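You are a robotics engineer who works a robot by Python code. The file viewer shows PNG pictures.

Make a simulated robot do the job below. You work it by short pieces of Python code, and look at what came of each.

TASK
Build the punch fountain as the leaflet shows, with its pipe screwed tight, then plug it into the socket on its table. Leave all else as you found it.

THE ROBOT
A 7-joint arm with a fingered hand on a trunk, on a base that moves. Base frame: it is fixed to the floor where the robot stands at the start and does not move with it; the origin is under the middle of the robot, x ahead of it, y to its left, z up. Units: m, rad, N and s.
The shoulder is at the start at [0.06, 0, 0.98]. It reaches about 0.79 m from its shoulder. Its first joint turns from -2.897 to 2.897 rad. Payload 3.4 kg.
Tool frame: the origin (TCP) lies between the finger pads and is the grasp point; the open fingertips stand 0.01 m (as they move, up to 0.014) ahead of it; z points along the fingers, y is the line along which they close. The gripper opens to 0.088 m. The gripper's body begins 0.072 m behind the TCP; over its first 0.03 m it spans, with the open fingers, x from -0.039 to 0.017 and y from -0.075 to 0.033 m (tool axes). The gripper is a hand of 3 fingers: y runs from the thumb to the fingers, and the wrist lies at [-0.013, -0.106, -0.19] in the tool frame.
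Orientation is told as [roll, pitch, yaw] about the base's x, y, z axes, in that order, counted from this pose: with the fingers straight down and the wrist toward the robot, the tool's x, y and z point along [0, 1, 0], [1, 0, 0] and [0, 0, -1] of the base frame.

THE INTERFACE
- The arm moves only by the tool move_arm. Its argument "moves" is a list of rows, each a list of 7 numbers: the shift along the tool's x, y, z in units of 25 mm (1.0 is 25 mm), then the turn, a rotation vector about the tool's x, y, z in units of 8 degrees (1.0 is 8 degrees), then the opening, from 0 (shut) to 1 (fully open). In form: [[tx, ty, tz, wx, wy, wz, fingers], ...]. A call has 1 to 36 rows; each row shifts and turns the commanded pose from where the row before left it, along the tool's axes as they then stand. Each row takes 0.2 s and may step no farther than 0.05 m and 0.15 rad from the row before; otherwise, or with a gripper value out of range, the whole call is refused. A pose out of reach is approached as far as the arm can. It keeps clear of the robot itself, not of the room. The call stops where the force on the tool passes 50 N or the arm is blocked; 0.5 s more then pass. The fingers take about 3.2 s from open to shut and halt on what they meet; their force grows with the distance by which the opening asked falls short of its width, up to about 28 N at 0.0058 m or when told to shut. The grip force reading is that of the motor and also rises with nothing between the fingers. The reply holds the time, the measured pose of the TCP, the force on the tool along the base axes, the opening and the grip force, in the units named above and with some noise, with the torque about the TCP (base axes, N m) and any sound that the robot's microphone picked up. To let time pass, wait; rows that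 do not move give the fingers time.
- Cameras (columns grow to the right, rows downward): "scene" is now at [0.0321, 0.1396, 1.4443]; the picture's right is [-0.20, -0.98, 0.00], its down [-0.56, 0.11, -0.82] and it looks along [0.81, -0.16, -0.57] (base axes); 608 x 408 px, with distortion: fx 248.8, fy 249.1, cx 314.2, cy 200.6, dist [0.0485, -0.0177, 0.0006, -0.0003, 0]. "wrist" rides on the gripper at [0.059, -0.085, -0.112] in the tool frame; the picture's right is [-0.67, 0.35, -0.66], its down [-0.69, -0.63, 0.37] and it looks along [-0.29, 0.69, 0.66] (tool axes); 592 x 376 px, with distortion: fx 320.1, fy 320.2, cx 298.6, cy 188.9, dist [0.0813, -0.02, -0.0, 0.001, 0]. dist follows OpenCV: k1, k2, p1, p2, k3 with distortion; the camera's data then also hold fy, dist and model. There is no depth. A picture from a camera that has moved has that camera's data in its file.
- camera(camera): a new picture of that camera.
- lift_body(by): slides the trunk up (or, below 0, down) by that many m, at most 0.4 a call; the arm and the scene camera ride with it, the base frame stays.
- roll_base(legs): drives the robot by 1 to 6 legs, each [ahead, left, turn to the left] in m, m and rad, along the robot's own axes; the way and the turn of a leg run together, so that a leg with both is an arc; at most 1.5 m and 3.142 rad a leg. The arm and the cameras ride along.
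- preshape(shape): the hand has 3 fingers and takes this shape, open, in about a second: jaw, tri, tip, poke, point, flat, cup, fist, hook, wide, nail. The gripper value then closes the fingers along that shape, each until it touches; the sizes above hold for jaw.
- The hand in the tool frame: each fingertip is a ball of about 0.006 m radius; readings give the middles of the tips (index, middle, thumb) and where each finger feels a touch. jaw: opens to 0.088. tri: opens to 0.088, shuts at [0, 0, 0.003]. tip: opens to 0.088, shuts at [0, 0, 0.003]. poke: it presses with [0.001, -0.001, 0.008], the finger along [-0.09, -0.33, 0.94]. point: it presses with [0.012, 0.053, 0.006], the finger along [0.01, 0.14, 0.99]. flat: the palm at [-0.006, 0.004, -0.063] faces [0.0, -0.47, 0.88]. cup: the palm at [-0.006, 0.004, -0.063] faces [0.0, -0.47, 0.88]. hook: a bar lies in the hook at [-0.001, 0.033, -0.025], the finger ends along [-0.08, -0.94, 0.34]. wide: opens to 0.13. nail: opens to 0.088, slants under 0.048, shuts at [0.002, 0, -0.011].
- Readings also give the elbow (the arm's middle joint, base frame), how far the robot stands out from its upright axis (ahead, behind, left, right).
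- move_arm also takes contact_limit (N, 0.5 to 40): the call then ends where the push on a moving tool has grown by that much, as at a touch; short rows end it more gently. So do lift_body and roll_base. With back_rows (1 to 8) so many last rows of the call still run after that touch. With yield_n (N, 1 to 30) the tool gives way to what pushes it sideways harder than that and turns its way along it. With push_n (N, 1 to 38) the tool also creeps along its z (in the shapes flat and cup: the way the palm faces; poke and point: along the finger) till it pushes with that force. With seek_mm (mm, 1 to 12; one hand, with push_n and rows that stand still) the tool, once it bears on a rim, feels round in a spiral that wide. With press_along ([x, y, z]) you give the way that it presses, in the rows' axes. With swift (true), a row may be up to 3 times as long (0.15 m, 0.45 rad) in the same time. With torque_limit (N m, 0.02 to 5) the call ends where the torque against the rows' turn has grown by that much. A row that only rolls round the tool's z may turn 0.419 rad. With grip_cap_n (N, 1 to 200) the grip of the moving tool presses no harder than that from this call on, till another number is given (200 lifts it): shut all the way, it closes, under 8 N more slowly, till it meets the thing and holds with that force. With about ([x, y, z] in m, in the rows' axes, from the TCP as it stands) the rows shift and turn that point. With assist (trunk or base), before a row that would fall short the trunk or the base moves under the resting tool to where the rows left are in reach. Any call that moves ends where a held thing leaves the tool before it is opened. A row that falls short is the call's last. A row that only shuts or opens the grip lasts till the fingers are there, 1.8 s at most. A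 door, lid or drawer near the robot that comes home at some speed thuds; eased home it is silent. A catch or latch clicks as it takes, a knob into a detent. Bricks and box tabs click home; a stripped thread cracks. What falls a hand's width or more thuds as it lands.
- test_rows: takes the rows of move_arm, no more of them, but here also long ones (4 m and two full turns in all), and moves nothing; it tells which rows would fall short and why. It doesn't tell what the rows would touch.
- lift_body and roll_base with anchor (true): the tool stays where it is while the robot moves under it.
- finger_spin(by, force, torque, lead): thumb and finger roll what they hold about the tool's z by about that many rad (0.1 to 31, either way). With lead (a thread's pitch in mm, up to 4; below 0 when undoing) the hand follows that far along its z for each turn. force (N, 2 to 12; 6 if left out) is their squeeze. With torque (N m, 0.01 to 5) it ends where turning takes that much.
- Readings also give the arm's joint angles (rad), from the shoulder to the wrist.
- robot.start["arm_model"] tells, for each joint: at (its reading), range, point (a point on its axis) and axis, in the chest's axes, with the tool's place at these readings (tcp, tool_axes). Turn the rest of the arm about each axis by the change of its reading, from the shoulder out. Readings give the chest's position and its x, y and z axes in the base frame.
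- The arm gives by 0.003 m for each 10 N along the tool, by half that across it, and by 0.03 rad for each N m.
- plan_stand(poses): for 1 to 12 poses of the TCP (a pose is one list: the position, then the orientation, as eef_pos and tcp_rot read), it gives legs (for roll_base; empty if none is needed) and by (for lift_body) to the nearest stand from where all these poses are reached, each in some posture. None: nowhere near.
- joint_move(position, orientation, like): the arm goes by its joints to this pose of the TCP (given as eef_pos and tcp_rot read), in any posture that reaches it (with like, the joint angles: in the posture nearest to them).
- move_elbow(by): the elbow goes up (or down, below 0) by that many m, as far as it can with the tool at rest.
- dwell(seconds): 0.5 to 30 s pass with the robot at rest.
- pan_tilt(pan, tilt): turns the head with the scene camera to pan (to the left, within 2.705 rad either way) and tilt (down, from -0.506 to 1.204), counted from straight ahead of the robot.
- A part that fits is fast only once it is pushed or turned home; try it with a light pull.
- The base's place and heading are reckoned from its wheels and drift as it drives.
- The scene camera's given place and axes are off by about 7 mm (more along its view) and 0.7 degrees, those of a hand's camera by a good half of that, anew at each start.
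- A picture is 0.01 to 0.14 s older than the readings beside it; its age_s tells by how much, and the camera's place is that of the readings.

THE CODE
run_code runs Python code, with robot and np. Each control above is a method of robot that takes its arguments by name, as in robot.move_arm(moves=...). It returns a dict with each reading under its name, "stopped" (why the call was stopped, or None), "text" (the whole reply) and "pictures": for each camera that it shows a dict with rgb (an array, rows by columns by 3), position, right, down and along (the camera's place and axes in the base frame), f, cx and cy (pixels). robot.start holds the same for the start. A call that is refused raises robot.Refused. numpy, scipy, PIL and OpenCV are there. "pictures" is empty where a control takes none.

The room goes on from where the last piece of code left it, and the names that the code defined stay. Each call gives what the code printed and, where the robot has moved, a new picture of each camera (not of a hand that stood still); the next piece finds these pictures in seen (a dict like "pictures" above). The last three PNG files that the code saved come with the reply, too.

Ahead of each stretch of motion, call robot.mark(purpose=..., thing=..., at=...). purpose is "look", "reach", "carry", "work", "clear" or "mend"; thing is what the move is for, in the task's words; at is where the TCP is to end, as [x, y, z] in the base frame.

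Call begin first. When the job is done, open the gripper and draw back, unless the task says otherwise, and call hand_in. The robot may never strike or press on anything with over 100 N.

Request:
begin()

```text
The code runs in /workdir/runs/start0.
t: 0.0
eef_pos: [0.3013, -0.2498, 1.0146]
tcp_rot: [-0.001, 0.001, 0.0]
contact_force: [0.6, 0.6, 0.0]
moment: [0.03, -0.02, -0.01]
opening: 0.0874
gripper_force: 0.0
shape: jaw
fingertips: [[0.0045, 0.0489, 0.0025], [-0.0085, 0.0494, 0.0025], [0.0008, -0.0505, 0.0011]]
joint angles: [0.49, -0.213, -0.527, 1.986, 0.51, 1.04, -1.223]
elbow: [0.0284, -0.0046, 1.2432]
trunk travel left (down, up): [-0.453, 0.137]
robot x, y, heading: [0.0007, -0.0027, 0.003]
stands out: [0.366, 0.245, 0.239, 0.311]
chest position: [-0.0001, 0.0005, 0.9811]
chest axes: [[1.0, 0.0, 0.0008], [0.0, 1.0, -0.0002], [-0.0008, 0.0002, 1.0]]
head pan, tilt: [-0.197, 0.602]
at 0 s; pictures: scene, wrist
```

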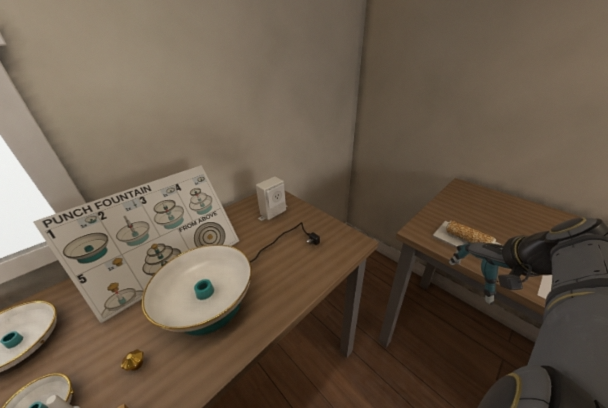

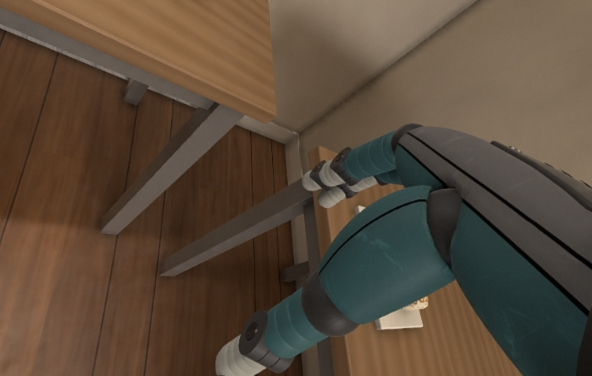

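```python
import numpy as np, cv2, json
from PIL import Image
print(robot.start.keys())
print(robot.start['arm_model'])
print({k:v for k,v in robot.start['pictures']['scene'].items() if k!='rgb'})
print({k:v for k,v in robot.start['pictures']['wrist'].items() if k!='rgb'})
S0=robot.start['pictures']['scene']
W0=robot.start['pictures']['wrist']
robot.mark(purpose="look", thing="punch fountain parts", at=[0.3013,-0.2498,1.0146])
r=robot.pan_tilt(pan=0.65, tilt=0.75)
print(r['text'])
print(r.keys())
```

```text
dict_keys(['stopped', 'text', 't', 'eef_pos', 'tcp_rot', 'contact_force', 'moment', 'opening', 'gripper_force', 'shape', 'fingertips', 'joint angles', 'elbow', 'trunk travel left (down, up)', 'robot x, y, heading', 'stands out', 'chest position', 'chest axes', 'head pan, tilt', 'pictures', 'arm_model'])
{'at': [0.49114, -0.2138, -0.52761, 1.98706, 0.50999, 1.03987, -1.22295], 'range': [[-2.86234, 2.86234], [-1.46608, 2.05949], [-2.56563, 2.56563], [0.03491, 2.56563], [-2.86234, 2.86234], [-2.00713, 2.00713], [-3.00197, 3.00197]], 'point': [[0.0606, -0.0002, -0.1532], [0.0607, -0.0002, 0.0003], [0.0462, 0.0076, 0.0767], [0.0296, -0.0031, 0.2611], [0.0844, -0.0922, 0.2715], [0.1983, -0.2634, 0.2234], [0.2404, -0.2634, 0.1674]], 'axis': [[-0.0008, 0.0002, -1.0], [0.4717, 0.8818, -0.0002], [-0.1863, 0.0999, 0.9774], [0.8415, 0.5297, 0.1063], [0.5392, -0.8107, -0.2281], [0.7513, 0.3407, 0.5652], [0.6012, 0.0001, -0.7991]], 'slides': [False, False, False, False, False, False, False], 'tcp': [0.304, -0.2507, 0.0335], 'tool_axes': [[0.0001, 1.0, 0.0002], [1.0, -0.0001, -0.0008], [-0.0008, 0.0002, -1.0]]}
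{'position': array([0.0321, 0.1396, 1.4443]), 'right': array([-1.963e-01, -9.805e-01,  1.000e-04]), 'down': array([-0.5551,  0.1111, -0.8243]), 'along': array([ 0.8083, -0.1619, -0.5661]), 'f': 248.8, 'cx': 314.2, 'cy': 200.6, 'fy': 249.1, 'dist': array([ 0.0485, -0.0177,  0.0006, -0.0003,  0.    ]), 'model': 'radial', 'age_s': 0.038}
{'position': array([ 0.2173, -0.1917,  1.1263]), 'right': array([ 0.3474, -0.6699,  0.6561]), 'down': array([-0.6285, -0.6857, -0.3673]), 'along': array([ 0.6959, -0.2847, -0.6593]), 'f': 320.1, 'cx': 298.6, 'cy': 188.9, 'fy': 320.2, 'dist': array([ 0.0813, -0.02  , -0.    ,  0.001 ,  0.    ]), 'model': 'radial', 'age_s': 0.023}
t: 1.6
eef_pos: [0.3015, -0.2497, 1.0145]
tcp_rot: [-0.001, -0.001, 0.0]
contact_force: [0.6, -0.6, 0.3]
moment: [0.0, 0.04, 0.0]
opening: 0.0878
gripper_force: 0.0
shape: jaw
fingertips: [[0.0045, 0.0489, 0.0025], [-0.0085, 0.0494, 0.0025], [0.0008, -0.0505, 0.0011]]
joint angles: [0.49, -0.213, -0.527, 1.988, 0.511, 1.038, -1.223]
elbow: [0.0284, -0.0046, 1.2432]
trunk travel left (down, up): [-0.453, 0.137]
robot x, y, heading: [0.0007, -0.0027, 0.003]
stands out: [0.367, 0.245, 0.276, 0.31]
chest position: [-0.0001, 0.0005, 0.9811]
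chest axes: [[1.0, 0.0, 0.0008], [0.0, 1.0, -0.0002], [-0.0008, 0.0002, 1.0]]
head pan, tilt: [0.648, 0.75]
dict_keys(['stopped', 'text', 't', 'eef_pos', 'tcp_rot', 'contact_force', 'moment', 'opening', 'gripper_force', 'shape', 'fingertips', 'joint angles', 'elbow', 'trunk travel left (down, up)', 'robot x, y, heading', 'stands out', 'chest position', 'chest axes', 'head pan, tilt', 'pictures'])
at 2 s; pictures: scene, wrist
```

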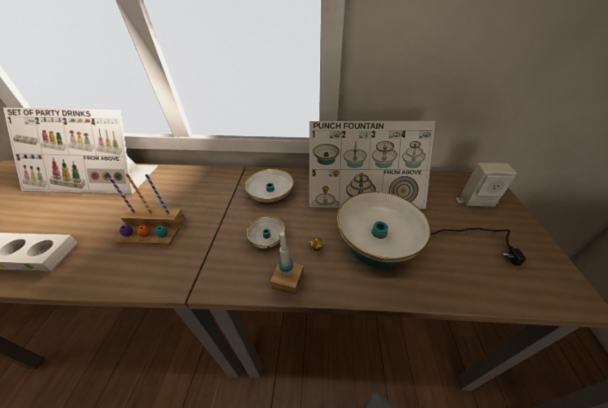

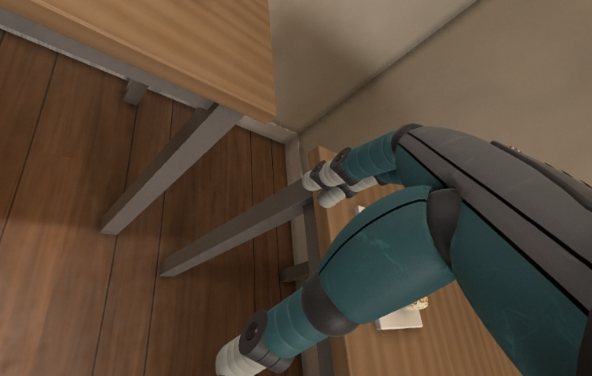

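```python
def grab(cam,n=6):
    ps=[robot.camera(camera=cam)['pictures'][cam] for i in range(n)]
    p=dict(ps[-1]); p['rgb']=np.mean([q['rgb'].astype(float) for q in ps],0)
    for k in ['position','right','down','along']:
        p[k]=np.mean([q[k] for q in ps],0)
    return p
def crop(p,x0,y0,x1,y1,s,name,gam=1.0,grid=0):
    im=np.clip(p['rgb'][y0:y1,x0:x1].astype(np.float32),0,255)
    im=255*(im/255)**gam
    im=cv2.resize(im,None,fx=s,fy=s,interpolation=cv2.INTER_CUBIC)
    im=np.ascontiguousarray(np.clip(im,0,255).astype(np.uint8))
    if grid:
        for x in range((x0//grid+1)*grid,x1,grid):
            X=int((x-x0+0.5)*s); cv2.line(im,(X,0),(X,8),(255,255,0),1); cv2.putText(im,str(x),(X-12,20),0,0.38,(255,255,0),1)
        for y in range((y0//grid+1)*grid,y1,grid):
            Y=int((y-y0+0.5)*s); cv2.line(im,(0,Y),(8,Y),(255,255,0),1); cv2.putText(im,str(y),(10,Y+4),0,0.38,(255,255,0),1)
    if name: Image.fromarray(im).save(name)
    return im
S1=grab('scene')
print({k:v for k,v in S1.items() if k!='rgb'})
crop(S1,300,110,445,220,8,'a.png')
crop(S0,25,155,255,335,5,'b.png')
crop(S1,230,150,550,310,4,'c.png',grid=20)
```

```text
{'position': array([0.0098, 0.2119, 1.4306]), 'right': array([ 6.034e-01, -7.975e-01,  6.000e-04]), 'down': array([-0.5432, -0.4115, -0.7319]), 'along': array([ 0.5839,  0.4412, -0.6815]), 'f': 248.8, 'cx': 314.2, 'cy': 200.6, 'fy': 249.1, 'dist': array([ 0.0485, -0.0177,  0.0006, -0.0003,  0.    ]), 'model': 'radial', 'age_s': 0.024}
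at 2 s; pictures: a.png, b.png, c.png
```

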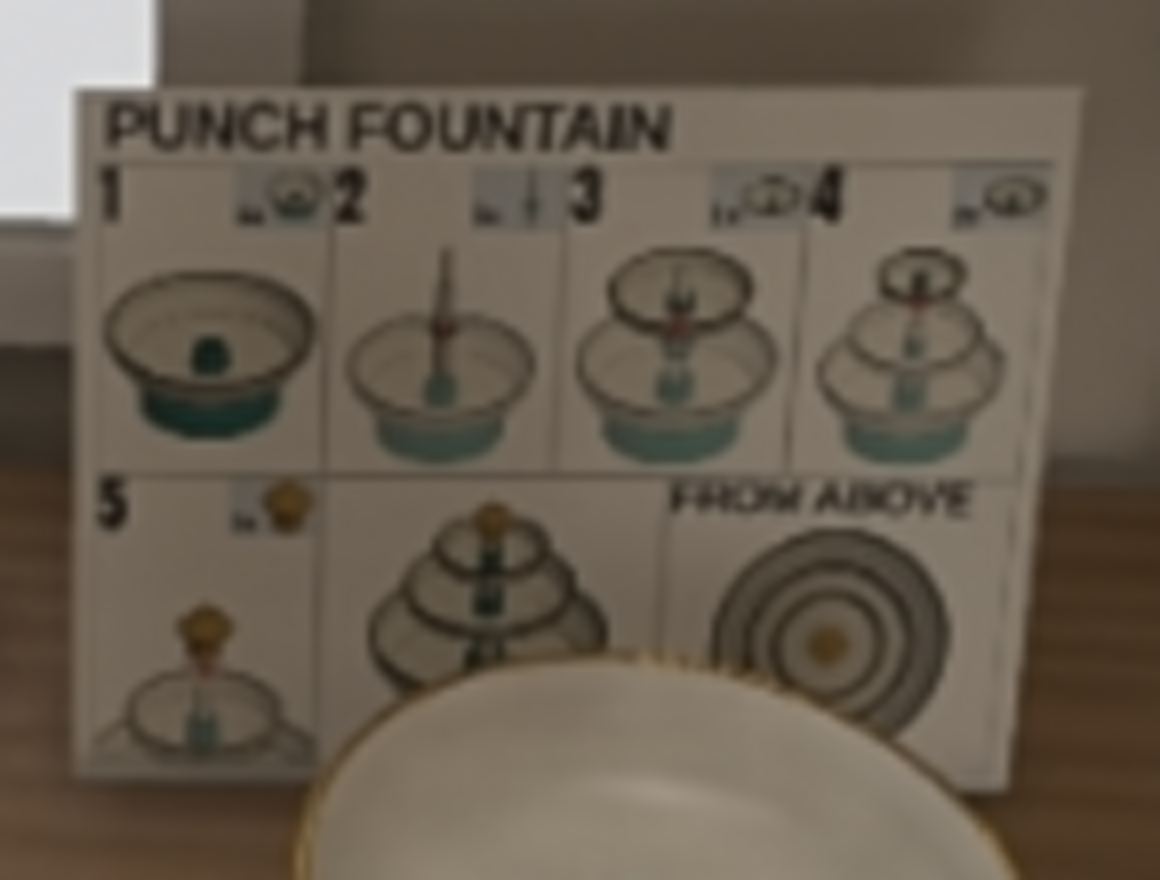

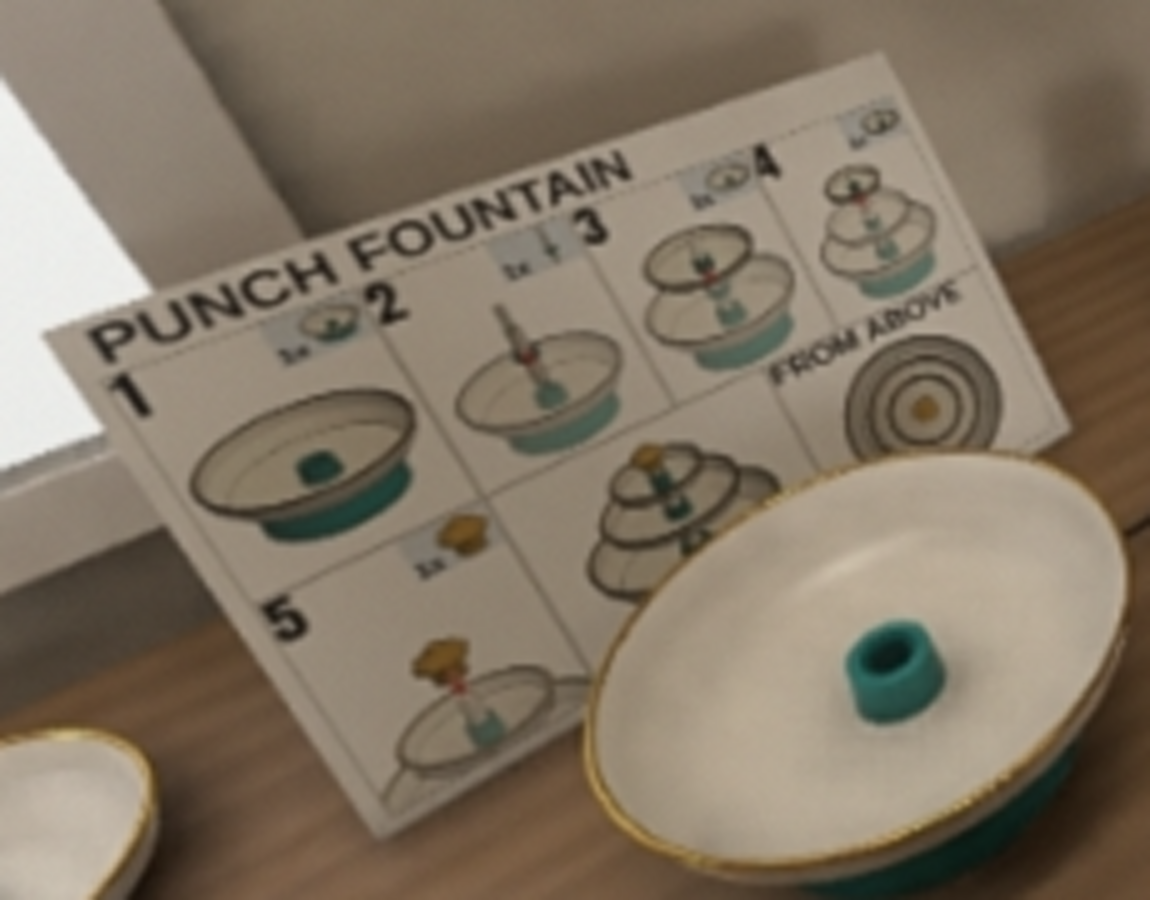

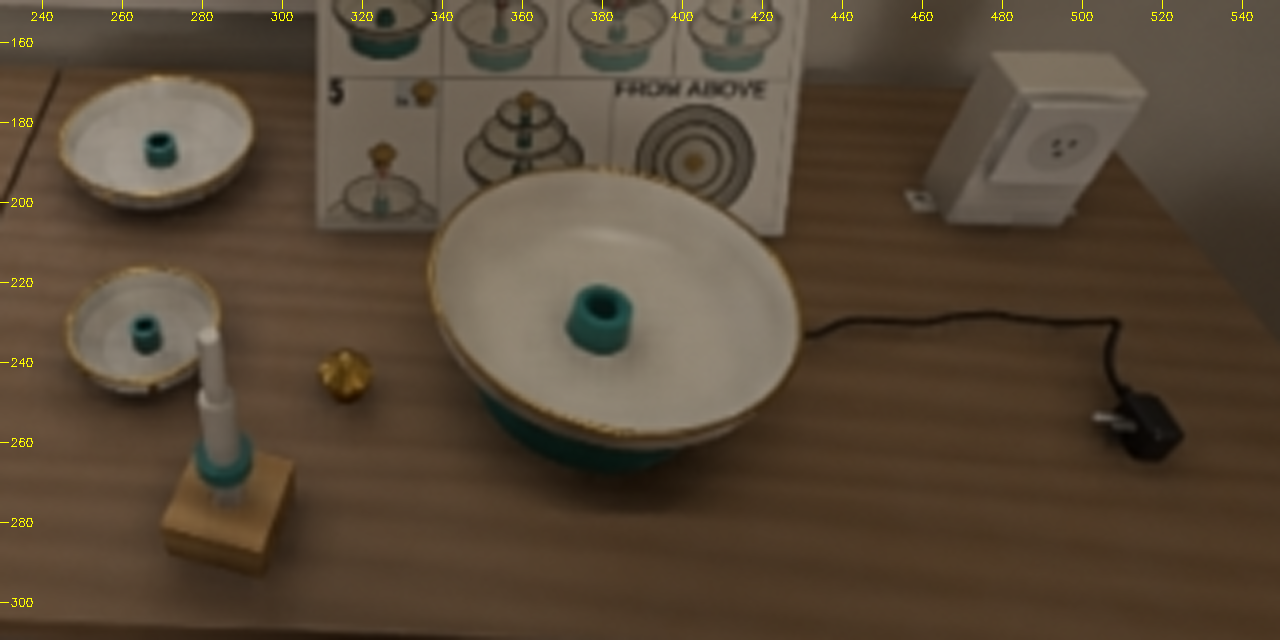

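```python
from scipy.spatial.transform import Rotation as Rot
from scipy.optimize import least_squares
np.set_printoptions(precision=4,suppress=True,linewidth=150)
def Kof(p): return np.array([[p['f'],0,p['cx']],[0,p['fy'],p['cy']],[0,0,1.]])
def Rc(p):
    M=np.array([p['right'],p['down'],p['along']]).T
    u,s,vt=np.linalg.svd(M); return u@vt
def ray(p,uv):
    n=cv2.undistortPoints(np.array([[uv]],float),Kof(p),np.array(p['dist']))[0,0]
    d=Rc(p)@np.array([n[0],n[1],1]); return d/np.linalg.norm(d)
def proj(p,X):
    X=np.atleast_2d(np.array(X,float)); Xc=(X-p['position'])@Rc(p)
    uv,_=cv2.projectPoints(Xc,np.zeros(3),np.zeros(3),Kof(p),np.array(p['dist'])); return uv[:,0]
def onz(p,uv,z):
    d=ray(p,uv); return p['position']+d*(z-p['position'][2])/d[2]
def tri(obs):
    A=np.zeros((3,3));b=np.zeros(3)
    for p,uv in obs:
        d=ray(p,uv);M=np.eye(3)-np.outer(d,d);A+=M;b+=M@p['position']
    X=np.linalg.solve(A,b)
    return X,[np.round(proj(p,X)[0]-uv,1) for p,uv in obs]
print('hub',tri([(S0,(202,285.5)),(S1,(380,225.3))]))
print('gold',tri([(S0,(132.5,360)),(S1,(316,243))]))
print('plug',tri([(S0,(313,239)),(S1,(516,256))]))
print('leaf bl',tri([(S0,(101,322.5)),(S1,(308.7,207))]))
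print('leaf br',tri([(S0,(239,240.5)),(S1,(425.5,208.5))]))
print('table corner',tri([(S0,(378,241)),(W0,(276,113))]))
print('leg foot',onz(S0,(347,357),0),onz(W0,(104,234),0),onz(S1,(468,391),0))
crop(S0,240,165,400,290,7,'a.png',0.8,10)
crop(S1,240,160,340,300,8,'b.png',0.7,10)
crop(S1,440,150,540,280,9,'c.png',0.6,10)
```

```text
hub (array([0.5083, 0.349 , 0.882 ]), [array([-0.5, -0.9]), array([-0. ,  0.9])])
gold (array([0.3747, 0.4811, 0.8349]), [array([-0.3, -0.7]), array([-0.1,  0.6])])
plug (array([0.6378, 0.0241, 0.8683]), [array([-0.5, -0.8]), array([0.1, 1.2])])
leaf bl (array([0.5059, 0.6116, 0.8052]), [array([-0.1, -0.3]), array([-0. ,  0.2])])
leaf br (array([0.7396, 0.2767, 0.8128]), [array([-0.2, -0.4]), array([-0. ,  0.5])])
table corner (array([ 0.6617, -0.232 ,  0.7885]), [array([ 0.2, -0.5]), array([-1.2,  0.4])])
leg foot [ 0.6238 -0.1568  0.    ] [ 0.6312 -0.1729  0.    ] [ 0.645  -0.1888  0.    ]
at 2 s; pictures: a.png, b.png, c.png
```

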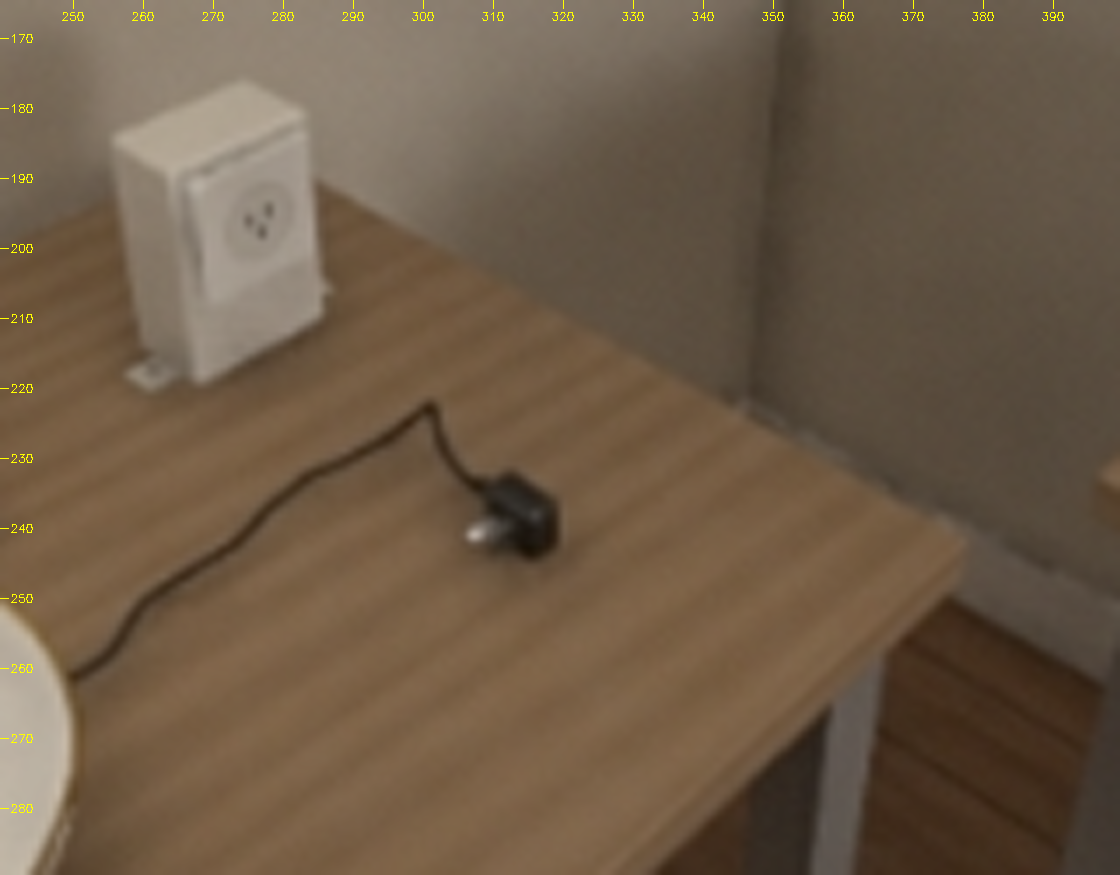

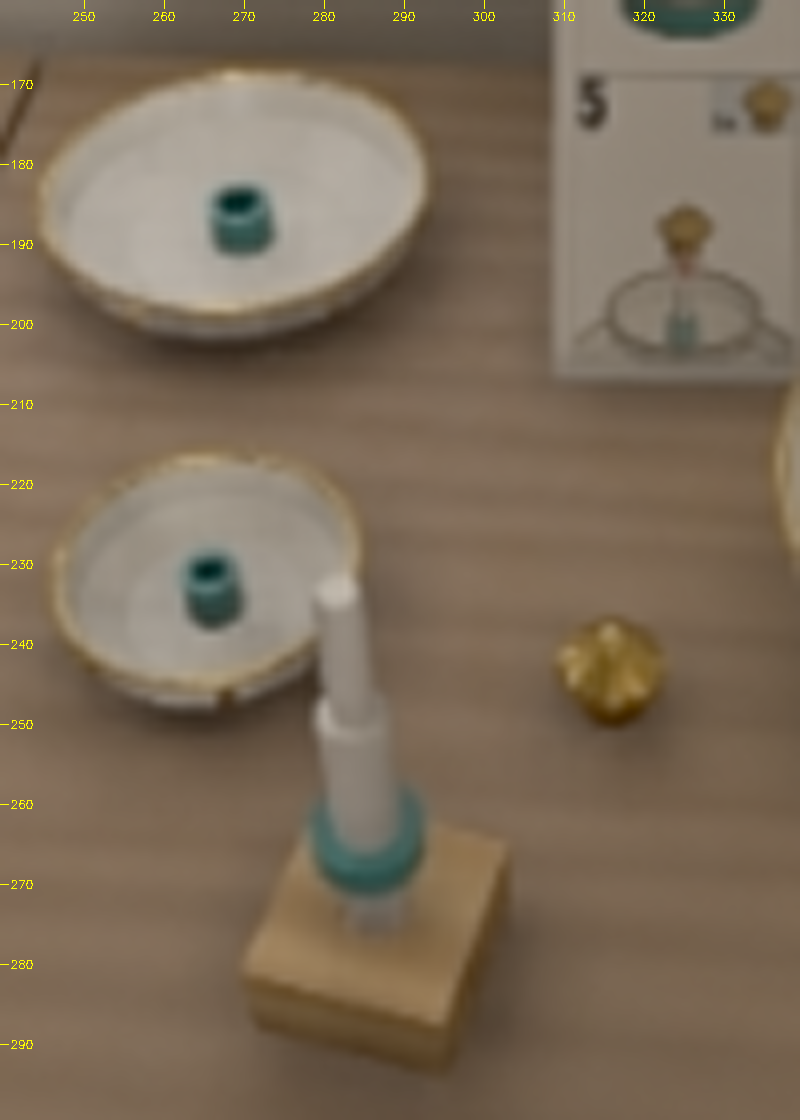

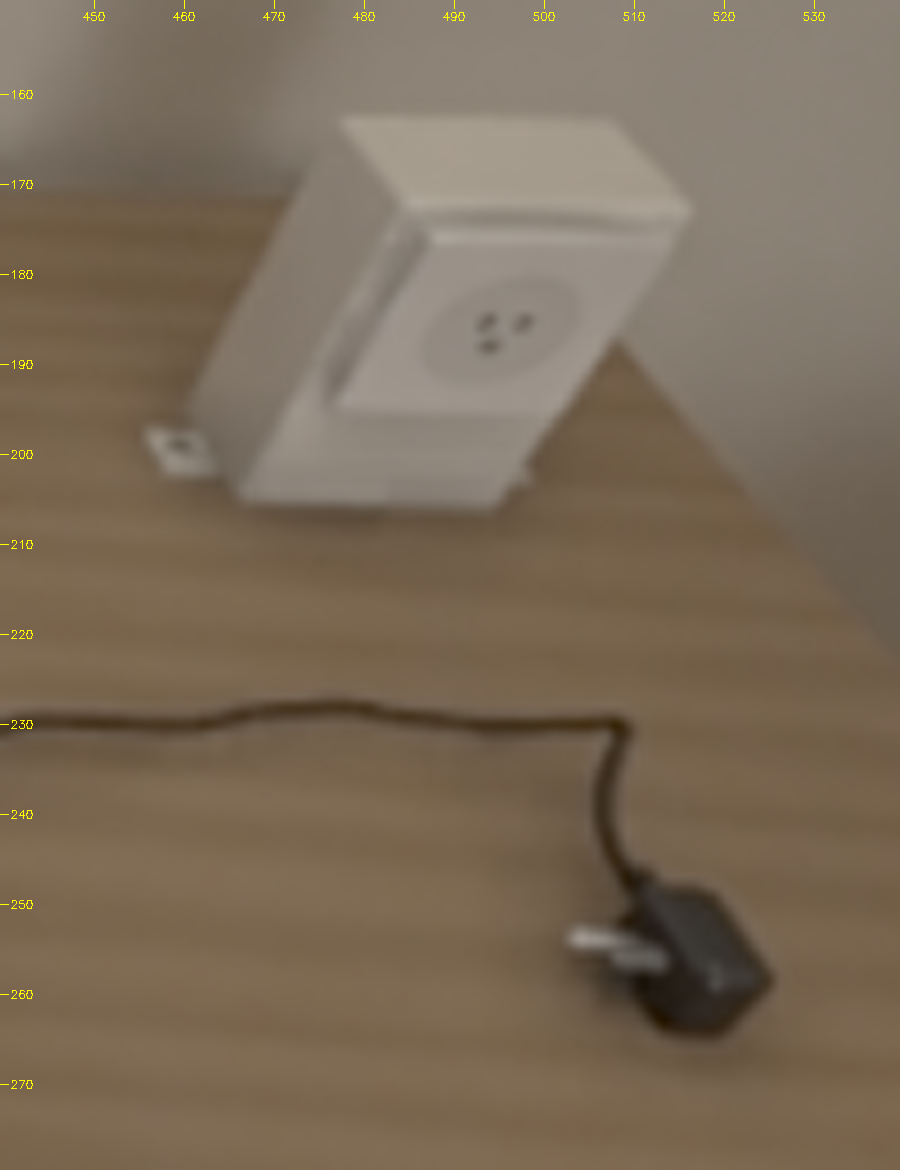

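```python
zt=0.79
pts={'front L':(186,304),'front mid':(400,313),'front R':(600,324),'back L':(244,167),'back R':(495,172),
'sockFL':(465.8,205),'sockFR':(495,206),'sockBL':(460,198),'plug':(516,260),'stand FL':(271.5,288),'stand FR':(295.5,294),
'gold':(316,247),'bowlS':(266,236),'bowlL':(270,190),'leafBL':(308.7,207),'leafBR':(425.5,208.5),'cordbend':(508.5,230)}
P={k:onz(S1,v,zt) for k,v in pts.items()}
for k in P: print(k,P[k])
d=P['front L']-P['front R']; print(np.arctan2(d[1],d[0])-np.pi/2)
d=P['sockFL']-P['sockFR']; print(np.arctan2(d[1],d[0])-np.pi/2)
print('side table',[onz(S0,u,0.72) for u in [(398,234),(454,179),(540,310)]], onz(S0,(384,348),0))
print(tri([(S0,(398,233)),(W0,(320,146))]))
print('legs',onz(S1,(252,376),0),onz(S1,(234,376),0),onz(S1,(375,394),0.3))
crop(S1,0,0,608,408,2,'a.png',0.6,50)
```

```text
front L [0.0472 0.6545 0.79  ]
front mid [0.3582 0.2035 0.79  ]
front R [ 0.628  -0.1875  0.79  ]
back L [0.5451 1.0031 0.79  ]
back R [1.1608 0.1256 0.79  ]
sockFL [0.875  0.1706 0.79  ]
sockFR [0.9321 0.0869 0.79  ]
sockBL [0.9024 0.1972 0.79  ]
plug [ 0.7139 -0.0033  0.79  ]
stand FL [0.2096 0.5086 0.79  ]
stand FR [0.2359 0.4453 0.79  ]
gold [0.3916 0.4932 0.79  ]
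bowlS [0.3283 0.6499 0.79  ]
bowlL [0.5022 0.8029 0.79  ]
leafBL [0.519 0.622 0.79 ]
leafBR [0.769  0.2798 0.79  ]
cordbend [0.8322 0.0315 0.79  ]
0.6037760018050022
0.5989786361685954
side table [array([ 0.7486, -0.3699,  0.72  ]), array([ 1.1243, -0.9064,  0.72  ]), array([ 0.3472, -0.6334,  0.72  ])] [ 0.6283 -0.3686  0.    ]
(array([ 0.6934, -0.3307,  0.7862]), [array([ 0.5, -1. ]), array([-2.3,  0.4])])
legs [0.0849 0.6375 0.    ] [0.0341 0.7059 0.    ] [0.2993 0.1562 0.3   ]
at 2 s; pictures: a.png
```

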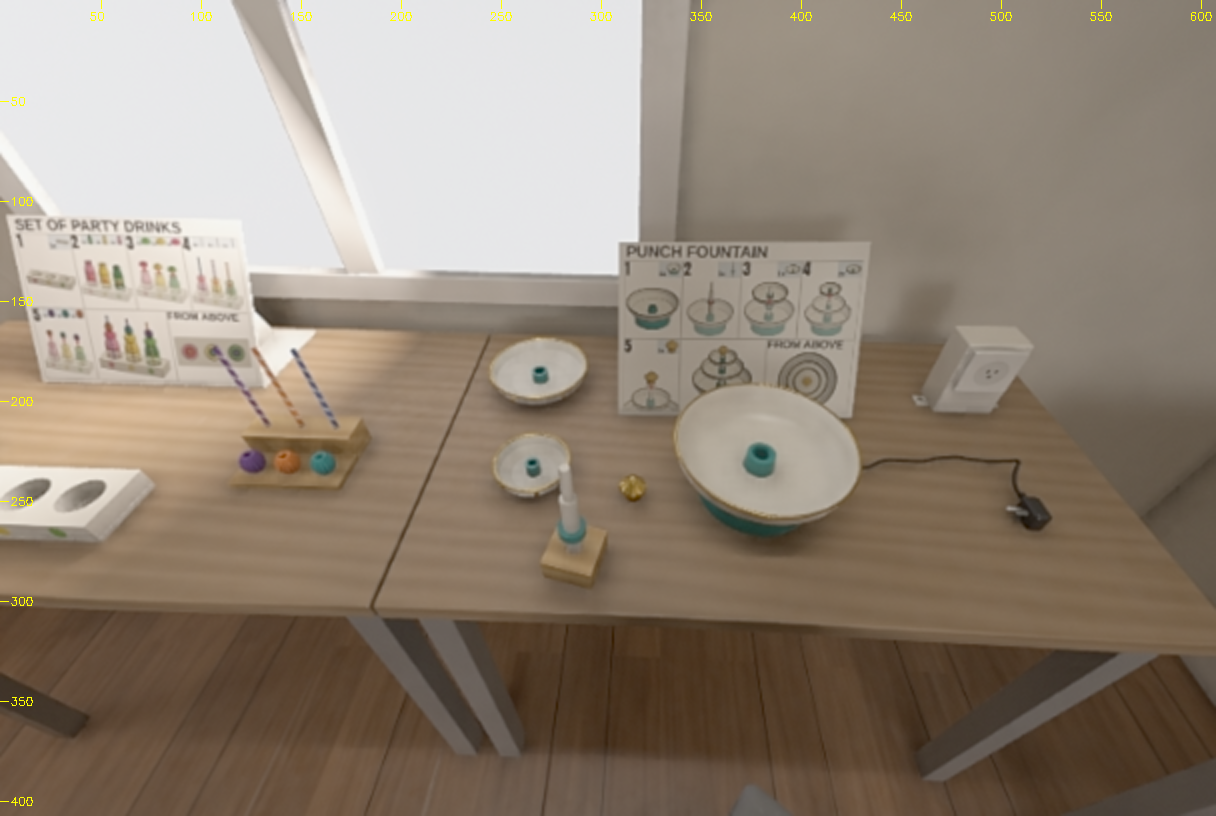

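```python
TH=0.603
U=np.array([np.cos(TH),np.sin(TH),0]);V=np.array([-np.sin(TH),np.cos(TH),0]);Z=np.array([0,0,1.])
def T(u,v,z): return u*U+v*V+z*Z
def uvz(X): return np.array([X@U,X@V,X[2]])
R0=np.array([[0,1,0],[1,0,0],[0,0,-1.]]).T
def RofE(e): return Rot.from_euler('xyz',e).as_matrix()@R0
def EofR(R): return Rot.from_matrix(R@R0.T).as_euler('xyz')
tgt=T(0.12,0.17,0)[:2]; th=0.6
Vm=np.array([[np.sin(th),-(1-np.cos(th))],[1-np.cos(th),np.sin(th)]])/th
al=np.linalg.solve(Vm,tgt); print(al)
robot.mark(purpose="reach", thing="pipe", at=list(T(0.42,-0.08,1.015)))
r=robot.roll_base(legs=[[al[0],al[1],th]]); print(r['text'])
r=robot.pan_tilt(pan=-0.2,tilt=0.9); print(r['text'])
```

```text
[0.0648 0.2011]
t: 3.7
eef_pos: [0.3927, 0.1888, 1.014]
tcp_rot: [0.0, -0.002, 0.624]
contact_force: [-0.3, 1.0, 0.6]
moment: [-0.01, 0.02, -0.02]
opening: 0.0878
gripper_force: 0.1
shape: jaw
fingertips: [[0.0045, 0.0489, 0.0025], [-0.0085, 0.0494, 0.0025], [0.0008, -0.0505, 0.0011]]
joint angles: [0.49, -0.215, -0.527, 1.988, 0.511, 1.038, -1.223]
elbow: [0.0237, 0.228, 1.2394]
trunk travel left (down, up): [-0.453, 0.137]
robot x, y, heading: [-0.0014, 0.2113, 0.624]
stands out: [0.366, 0.261, 0.275, 0.311]
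chest position: [0.0007, 0.2141, 0.98]
chest axes: [[0.8106, 0.5857, 0.0008], [-0.5857, 0.8106, 0.0], [-0.0007, -0.0005, 1.0]]
head pan, tilt: [0.648, 0.75]
t: 5.3
eef_pos: [0.3926, 0.1887, 1.014]
tcp_rot: [0.0, -0.002, 0.624]
contact_force: [-0.7, -0.2, -0.3]
moment: [0.01, -0.02, 0.02]
opening: 0.0878
gripper_force: 0.0
shape: jaw
fingertips: [[0.0045, 0.0489, 0.0025], [-0.0085, 0.0494, 0.0025], [0.0008, -0.0505, 0.0011]]
joint angles: [0.49, -0.213, -0.527, 1.988, 0.511, 1.038, -1.223]
elbow: [0.0237, 0.228, 1.2394]
trunk travel left (down, up): [-0.453, 0.137]
robot x, y, heading: [-0.0014, 0.2112, 0.624]
stands out: [0.367, 0.261, 0.27, 0.31]
chest position: [0.0007, 0.2141, 0.98]
chest axes: [[0.8109, 0.5852, 0.0008], [-0.5852, 0.8109, -0.0002], [-0.0007, -0.0003, 1.0]]
head pan, tilt: [-0.201, 0.899]
at 5 s; pictures: scene, wrist
```

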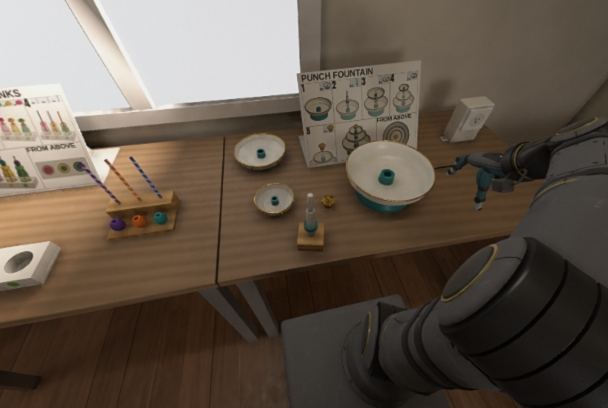

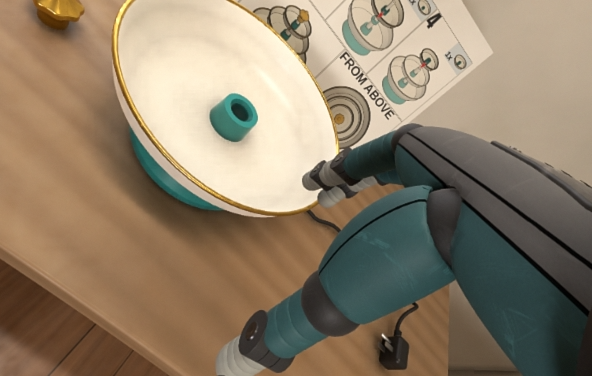

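```python
def state(n=1):
    return robot.camera(camera='wrist')
def snap(n=6):
    rs=[robot.camera(camera='wrist') for i in range(n)]
    ps=[q['pictures']['wrist'] for q in rs]
    w=dict(ps[-1]); w['rgb']=np.mean([q['rgb'].astype(float) for q in ps],0)
    for k in ['position','right','down','along']: w[k]=np.mean([q[k] for q in ps],0)
    s=grab('scene',n)
    if 'eef_pos' in rs[0]:
        for d in (w,s):
            d['tcp']=np.mean([q['eef_pos'] for q in rs],0)
            d['R']=Rot.from_matrix([RofE(q['tcp_rot']) for q in rs]).mean().as_matrix()
            d['tips']=np.array(rs[-1]['fingertips']); d['q']=np.mean([q['joint angles'] for q in rs],0)
    return s,w
print(state()['text'])
S2,W2=snap()
crop(W2,0,0,300,230,4,'a.png',1,20)
crop(W2,240,0,500,160,5,'b.png',1,20)
crop(S2,225,120,505,260,5,'c.png',0.7,10)
```

```text
taken
at 5 s; pictures: a.png, b.png, c.png
```

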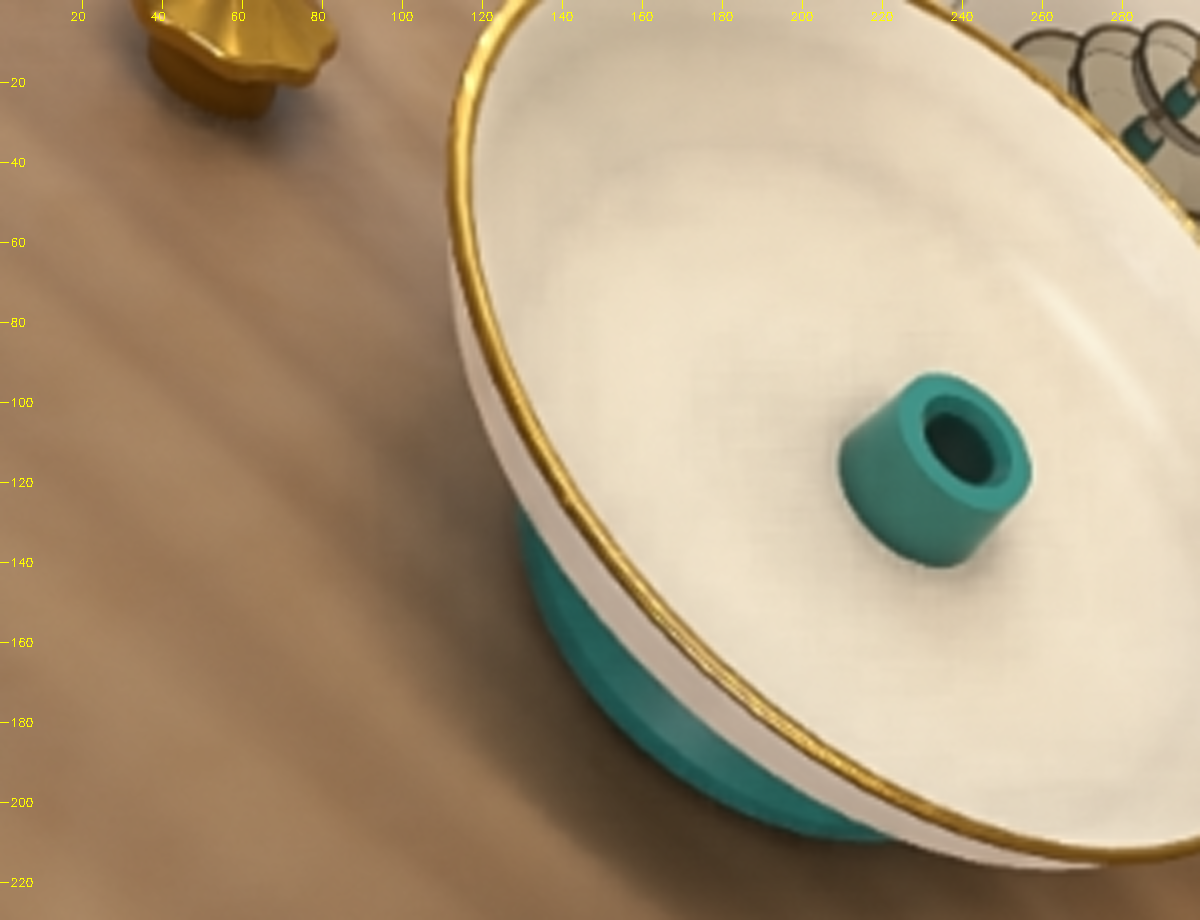

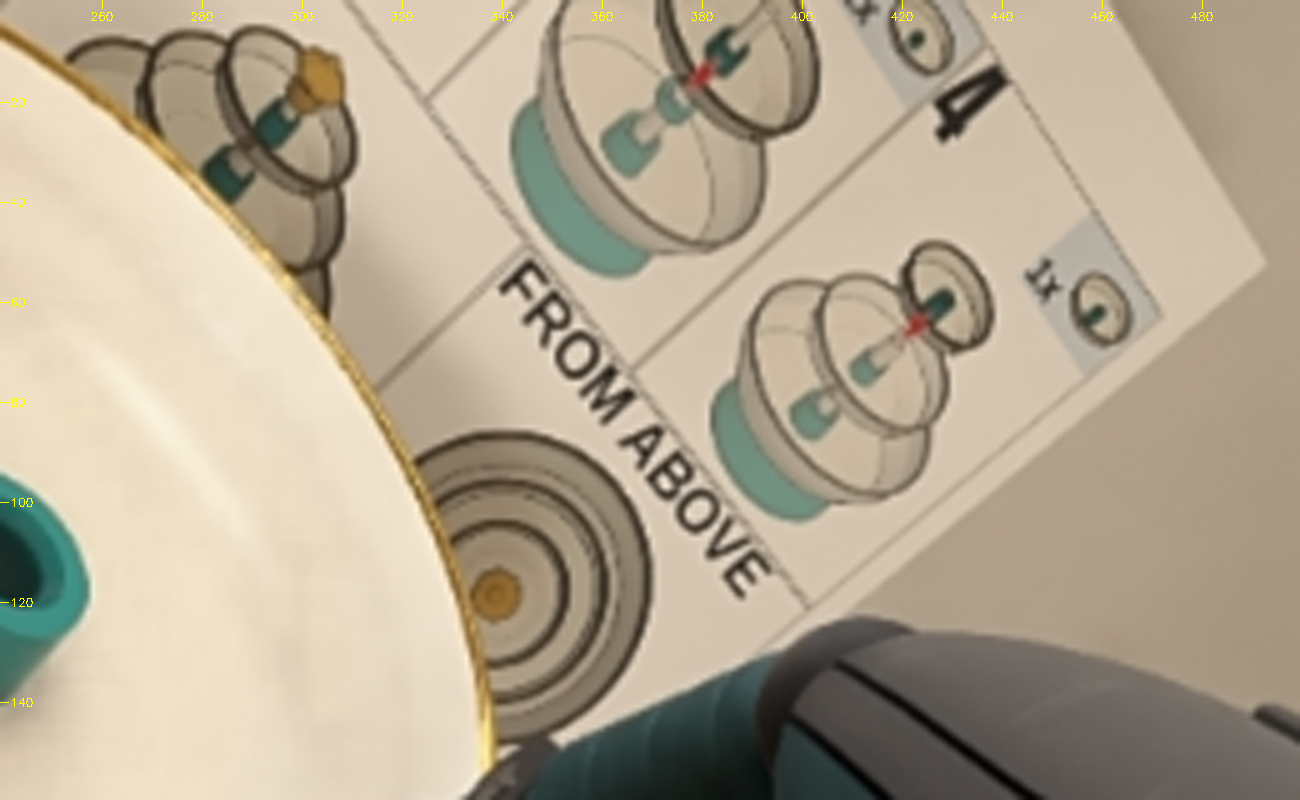

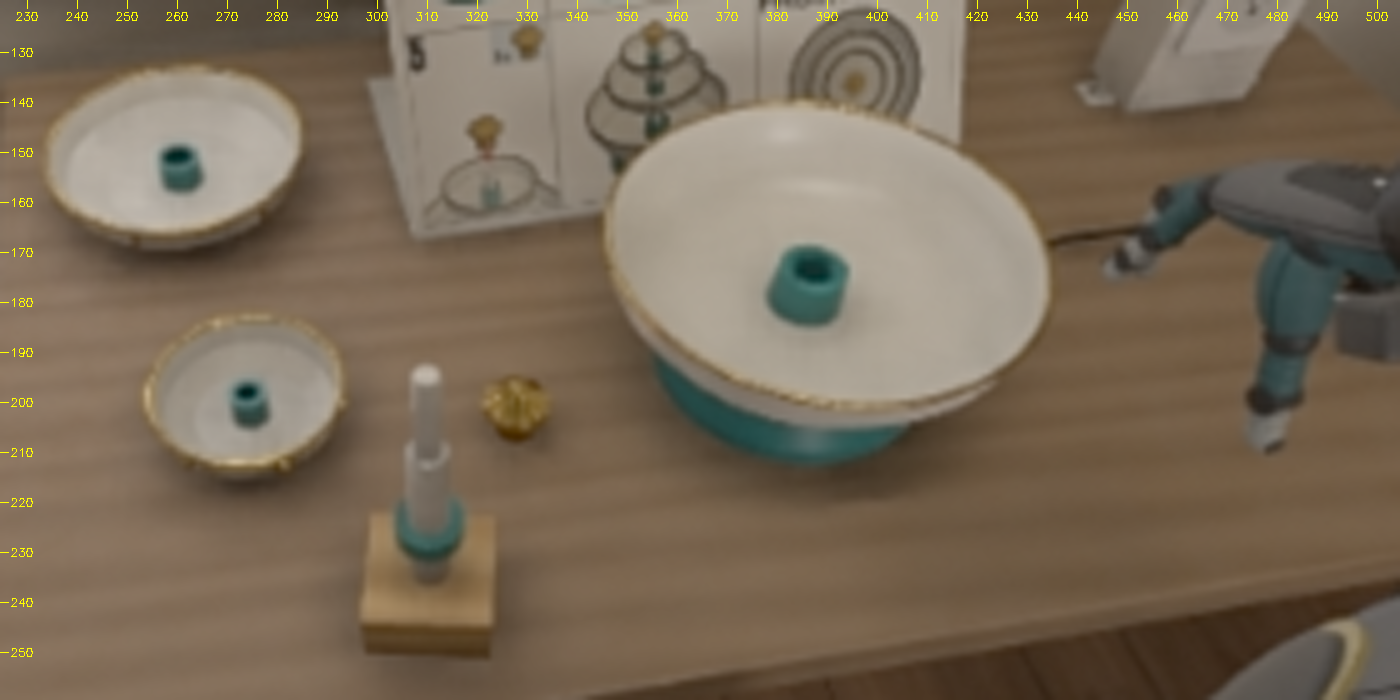

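```python
last=r
# wrist camera in the tool frame (as given)
Rt=RofE(r['tcp_rot']); pt=np.array(r['eef_pos'])
CAMp=Rt.T@(W2['position']-pt); CAMR=Rt.T@Rc(W2); print(CAMp,CAMR.T)
def toolof(w):
    R=Rc(w)@CAMR.T; return w['position']-R@CAMp,R
def show(n,obs):
    X,e=tri(obs); print(n,X,'uvz',uvz(X),e); return X
hub=show('hub',[(S2,(387.3,173.2)),(W2,(241,109.7))])
show('leaf TR',[(S2,(421.5,61.5)),(W2,(492.7,52))])
show('leaf gold from above',[(S2,(395.5,136)),(W2,(338.8,118.3))])
show('gold rim',[(S2,(328,200.3)),(W2,(58,2))])
for t in r['fingertips']:
    X=pt+Rt@np.array(t); print(proj(S2,X),proj(W2,X))
show('pipe top',[(S2,(309.8,194.6)),(S1,(281.6,233.3))])
show('hub s',[(S2,(387.3,173.2)),(S1,(380,225.3))])
show('standFL',[(S2,(297.6,250)),(S1,(271.5,288))])
show('standFR',[(S2,(322.5,251)),(S1,(295.5,294))])
show('standFRt',[(S2,(323,244)),(S1,(295,287))])
show('leafBL',[(S2,(307.4,167.2)),(S1,(308.7,207))])
show('bowlS hub',[(S2,(274,198)),(S1,(265.6,230.8))])
show('bowlL hub',[(S2,(260,150.8)),(S1,(269.2,184.8))])
crop(W2,350,280,450,376,10,'a.png',0.6,10)
crop(S2,290,185,345,255,14,'b.png',0.7,10)
crop(S2,435,140,505,220,12,'c.png',0.7,10)
```

```text
[ 0.059  -0.086  -0.1112] [[-0.668   0.3495 -0.657 ]
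 [-0.6873 -0.6283  0.3645]
 [-0.2854  0.695   0.6599]]
hub [0.5261 0.3595 0.8662] uvz [ 0.6372 -0.0023  0.8662] [array([ 0.1, -0.6]), array([-1.5,  0.8])]
leaf TR [0.8755 0.3729 1.057 ] uvz [ 0.9326 -0.1894  1.057 ] [array([ 2.6, -1.8]), array([-6.1, -1.2])]
leaf gold from above [0.7657 0.3795 0.8372] uvz [ 0.8459 -0.1216  0.8372] [array([ 0.8, -1.2]), array([-2.8,  0.4])]
gold rim [0.3923 0.5007 0.8107] uvz [0.6071 0.1899 0.8107] [array([-0. , -0.4]), array([-1.1,  0.7])]
[[452.75   172.3853]] [[313.9727 178.7041]]
[[457.9769 171.3983]] [[328.7207 193.5867]]
[[481.6824 206.1837]] [[234.8629 355.2099]]
pipe top [0.266  0.5021 0.9725] uvz [0.5038 0.2627 0.9725] [array([0. , 0.3]), array([ 0. , -0.3])]
hub s [0.5447 0.3597 0.846 ] uvz [ 0.6527 -0.0126  0.846 ] [array([0. , 0.1]), array([-0. , -0.1])]
standFL [0.2193 0.5224 0.7622] uvz [0.4769 0.3059 0.7622] [array([0.1, 0.4]), array([ 0. , -0.5])]
standFR [0.2459 0.4554 0.7637] uvz [0.4608 0.2356 0.7637] [array([0. , 0.3]), array([ 0. , -0.3])]
standFRt [0.2465 0.4552 0.8029] uvz [0.4612 0.2351 0.8029] [array([0.1, 0.5]), array([ 0. , -0.5])]
leafBL [0.5513 0.648  0.7513] uvz [0.8216 0.2211 0.7513] [array([0.1, 0.4]), array([-0. , -0.4])]
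bowlS hub [0.3474 0.6725 0.7826] uvz [0.6675 0.3568 0.7826] [array([0. , 0.1]), array([ 0. , -0.1])]
bowlL hub [0.5405 0.8486 0.7701] uvz [0.9265 0.3924 0.7701] [array([0.1, 0.2]), array([-0. , -0.2])]
at 5 s; pictures: a.png, b.png, c.png
```

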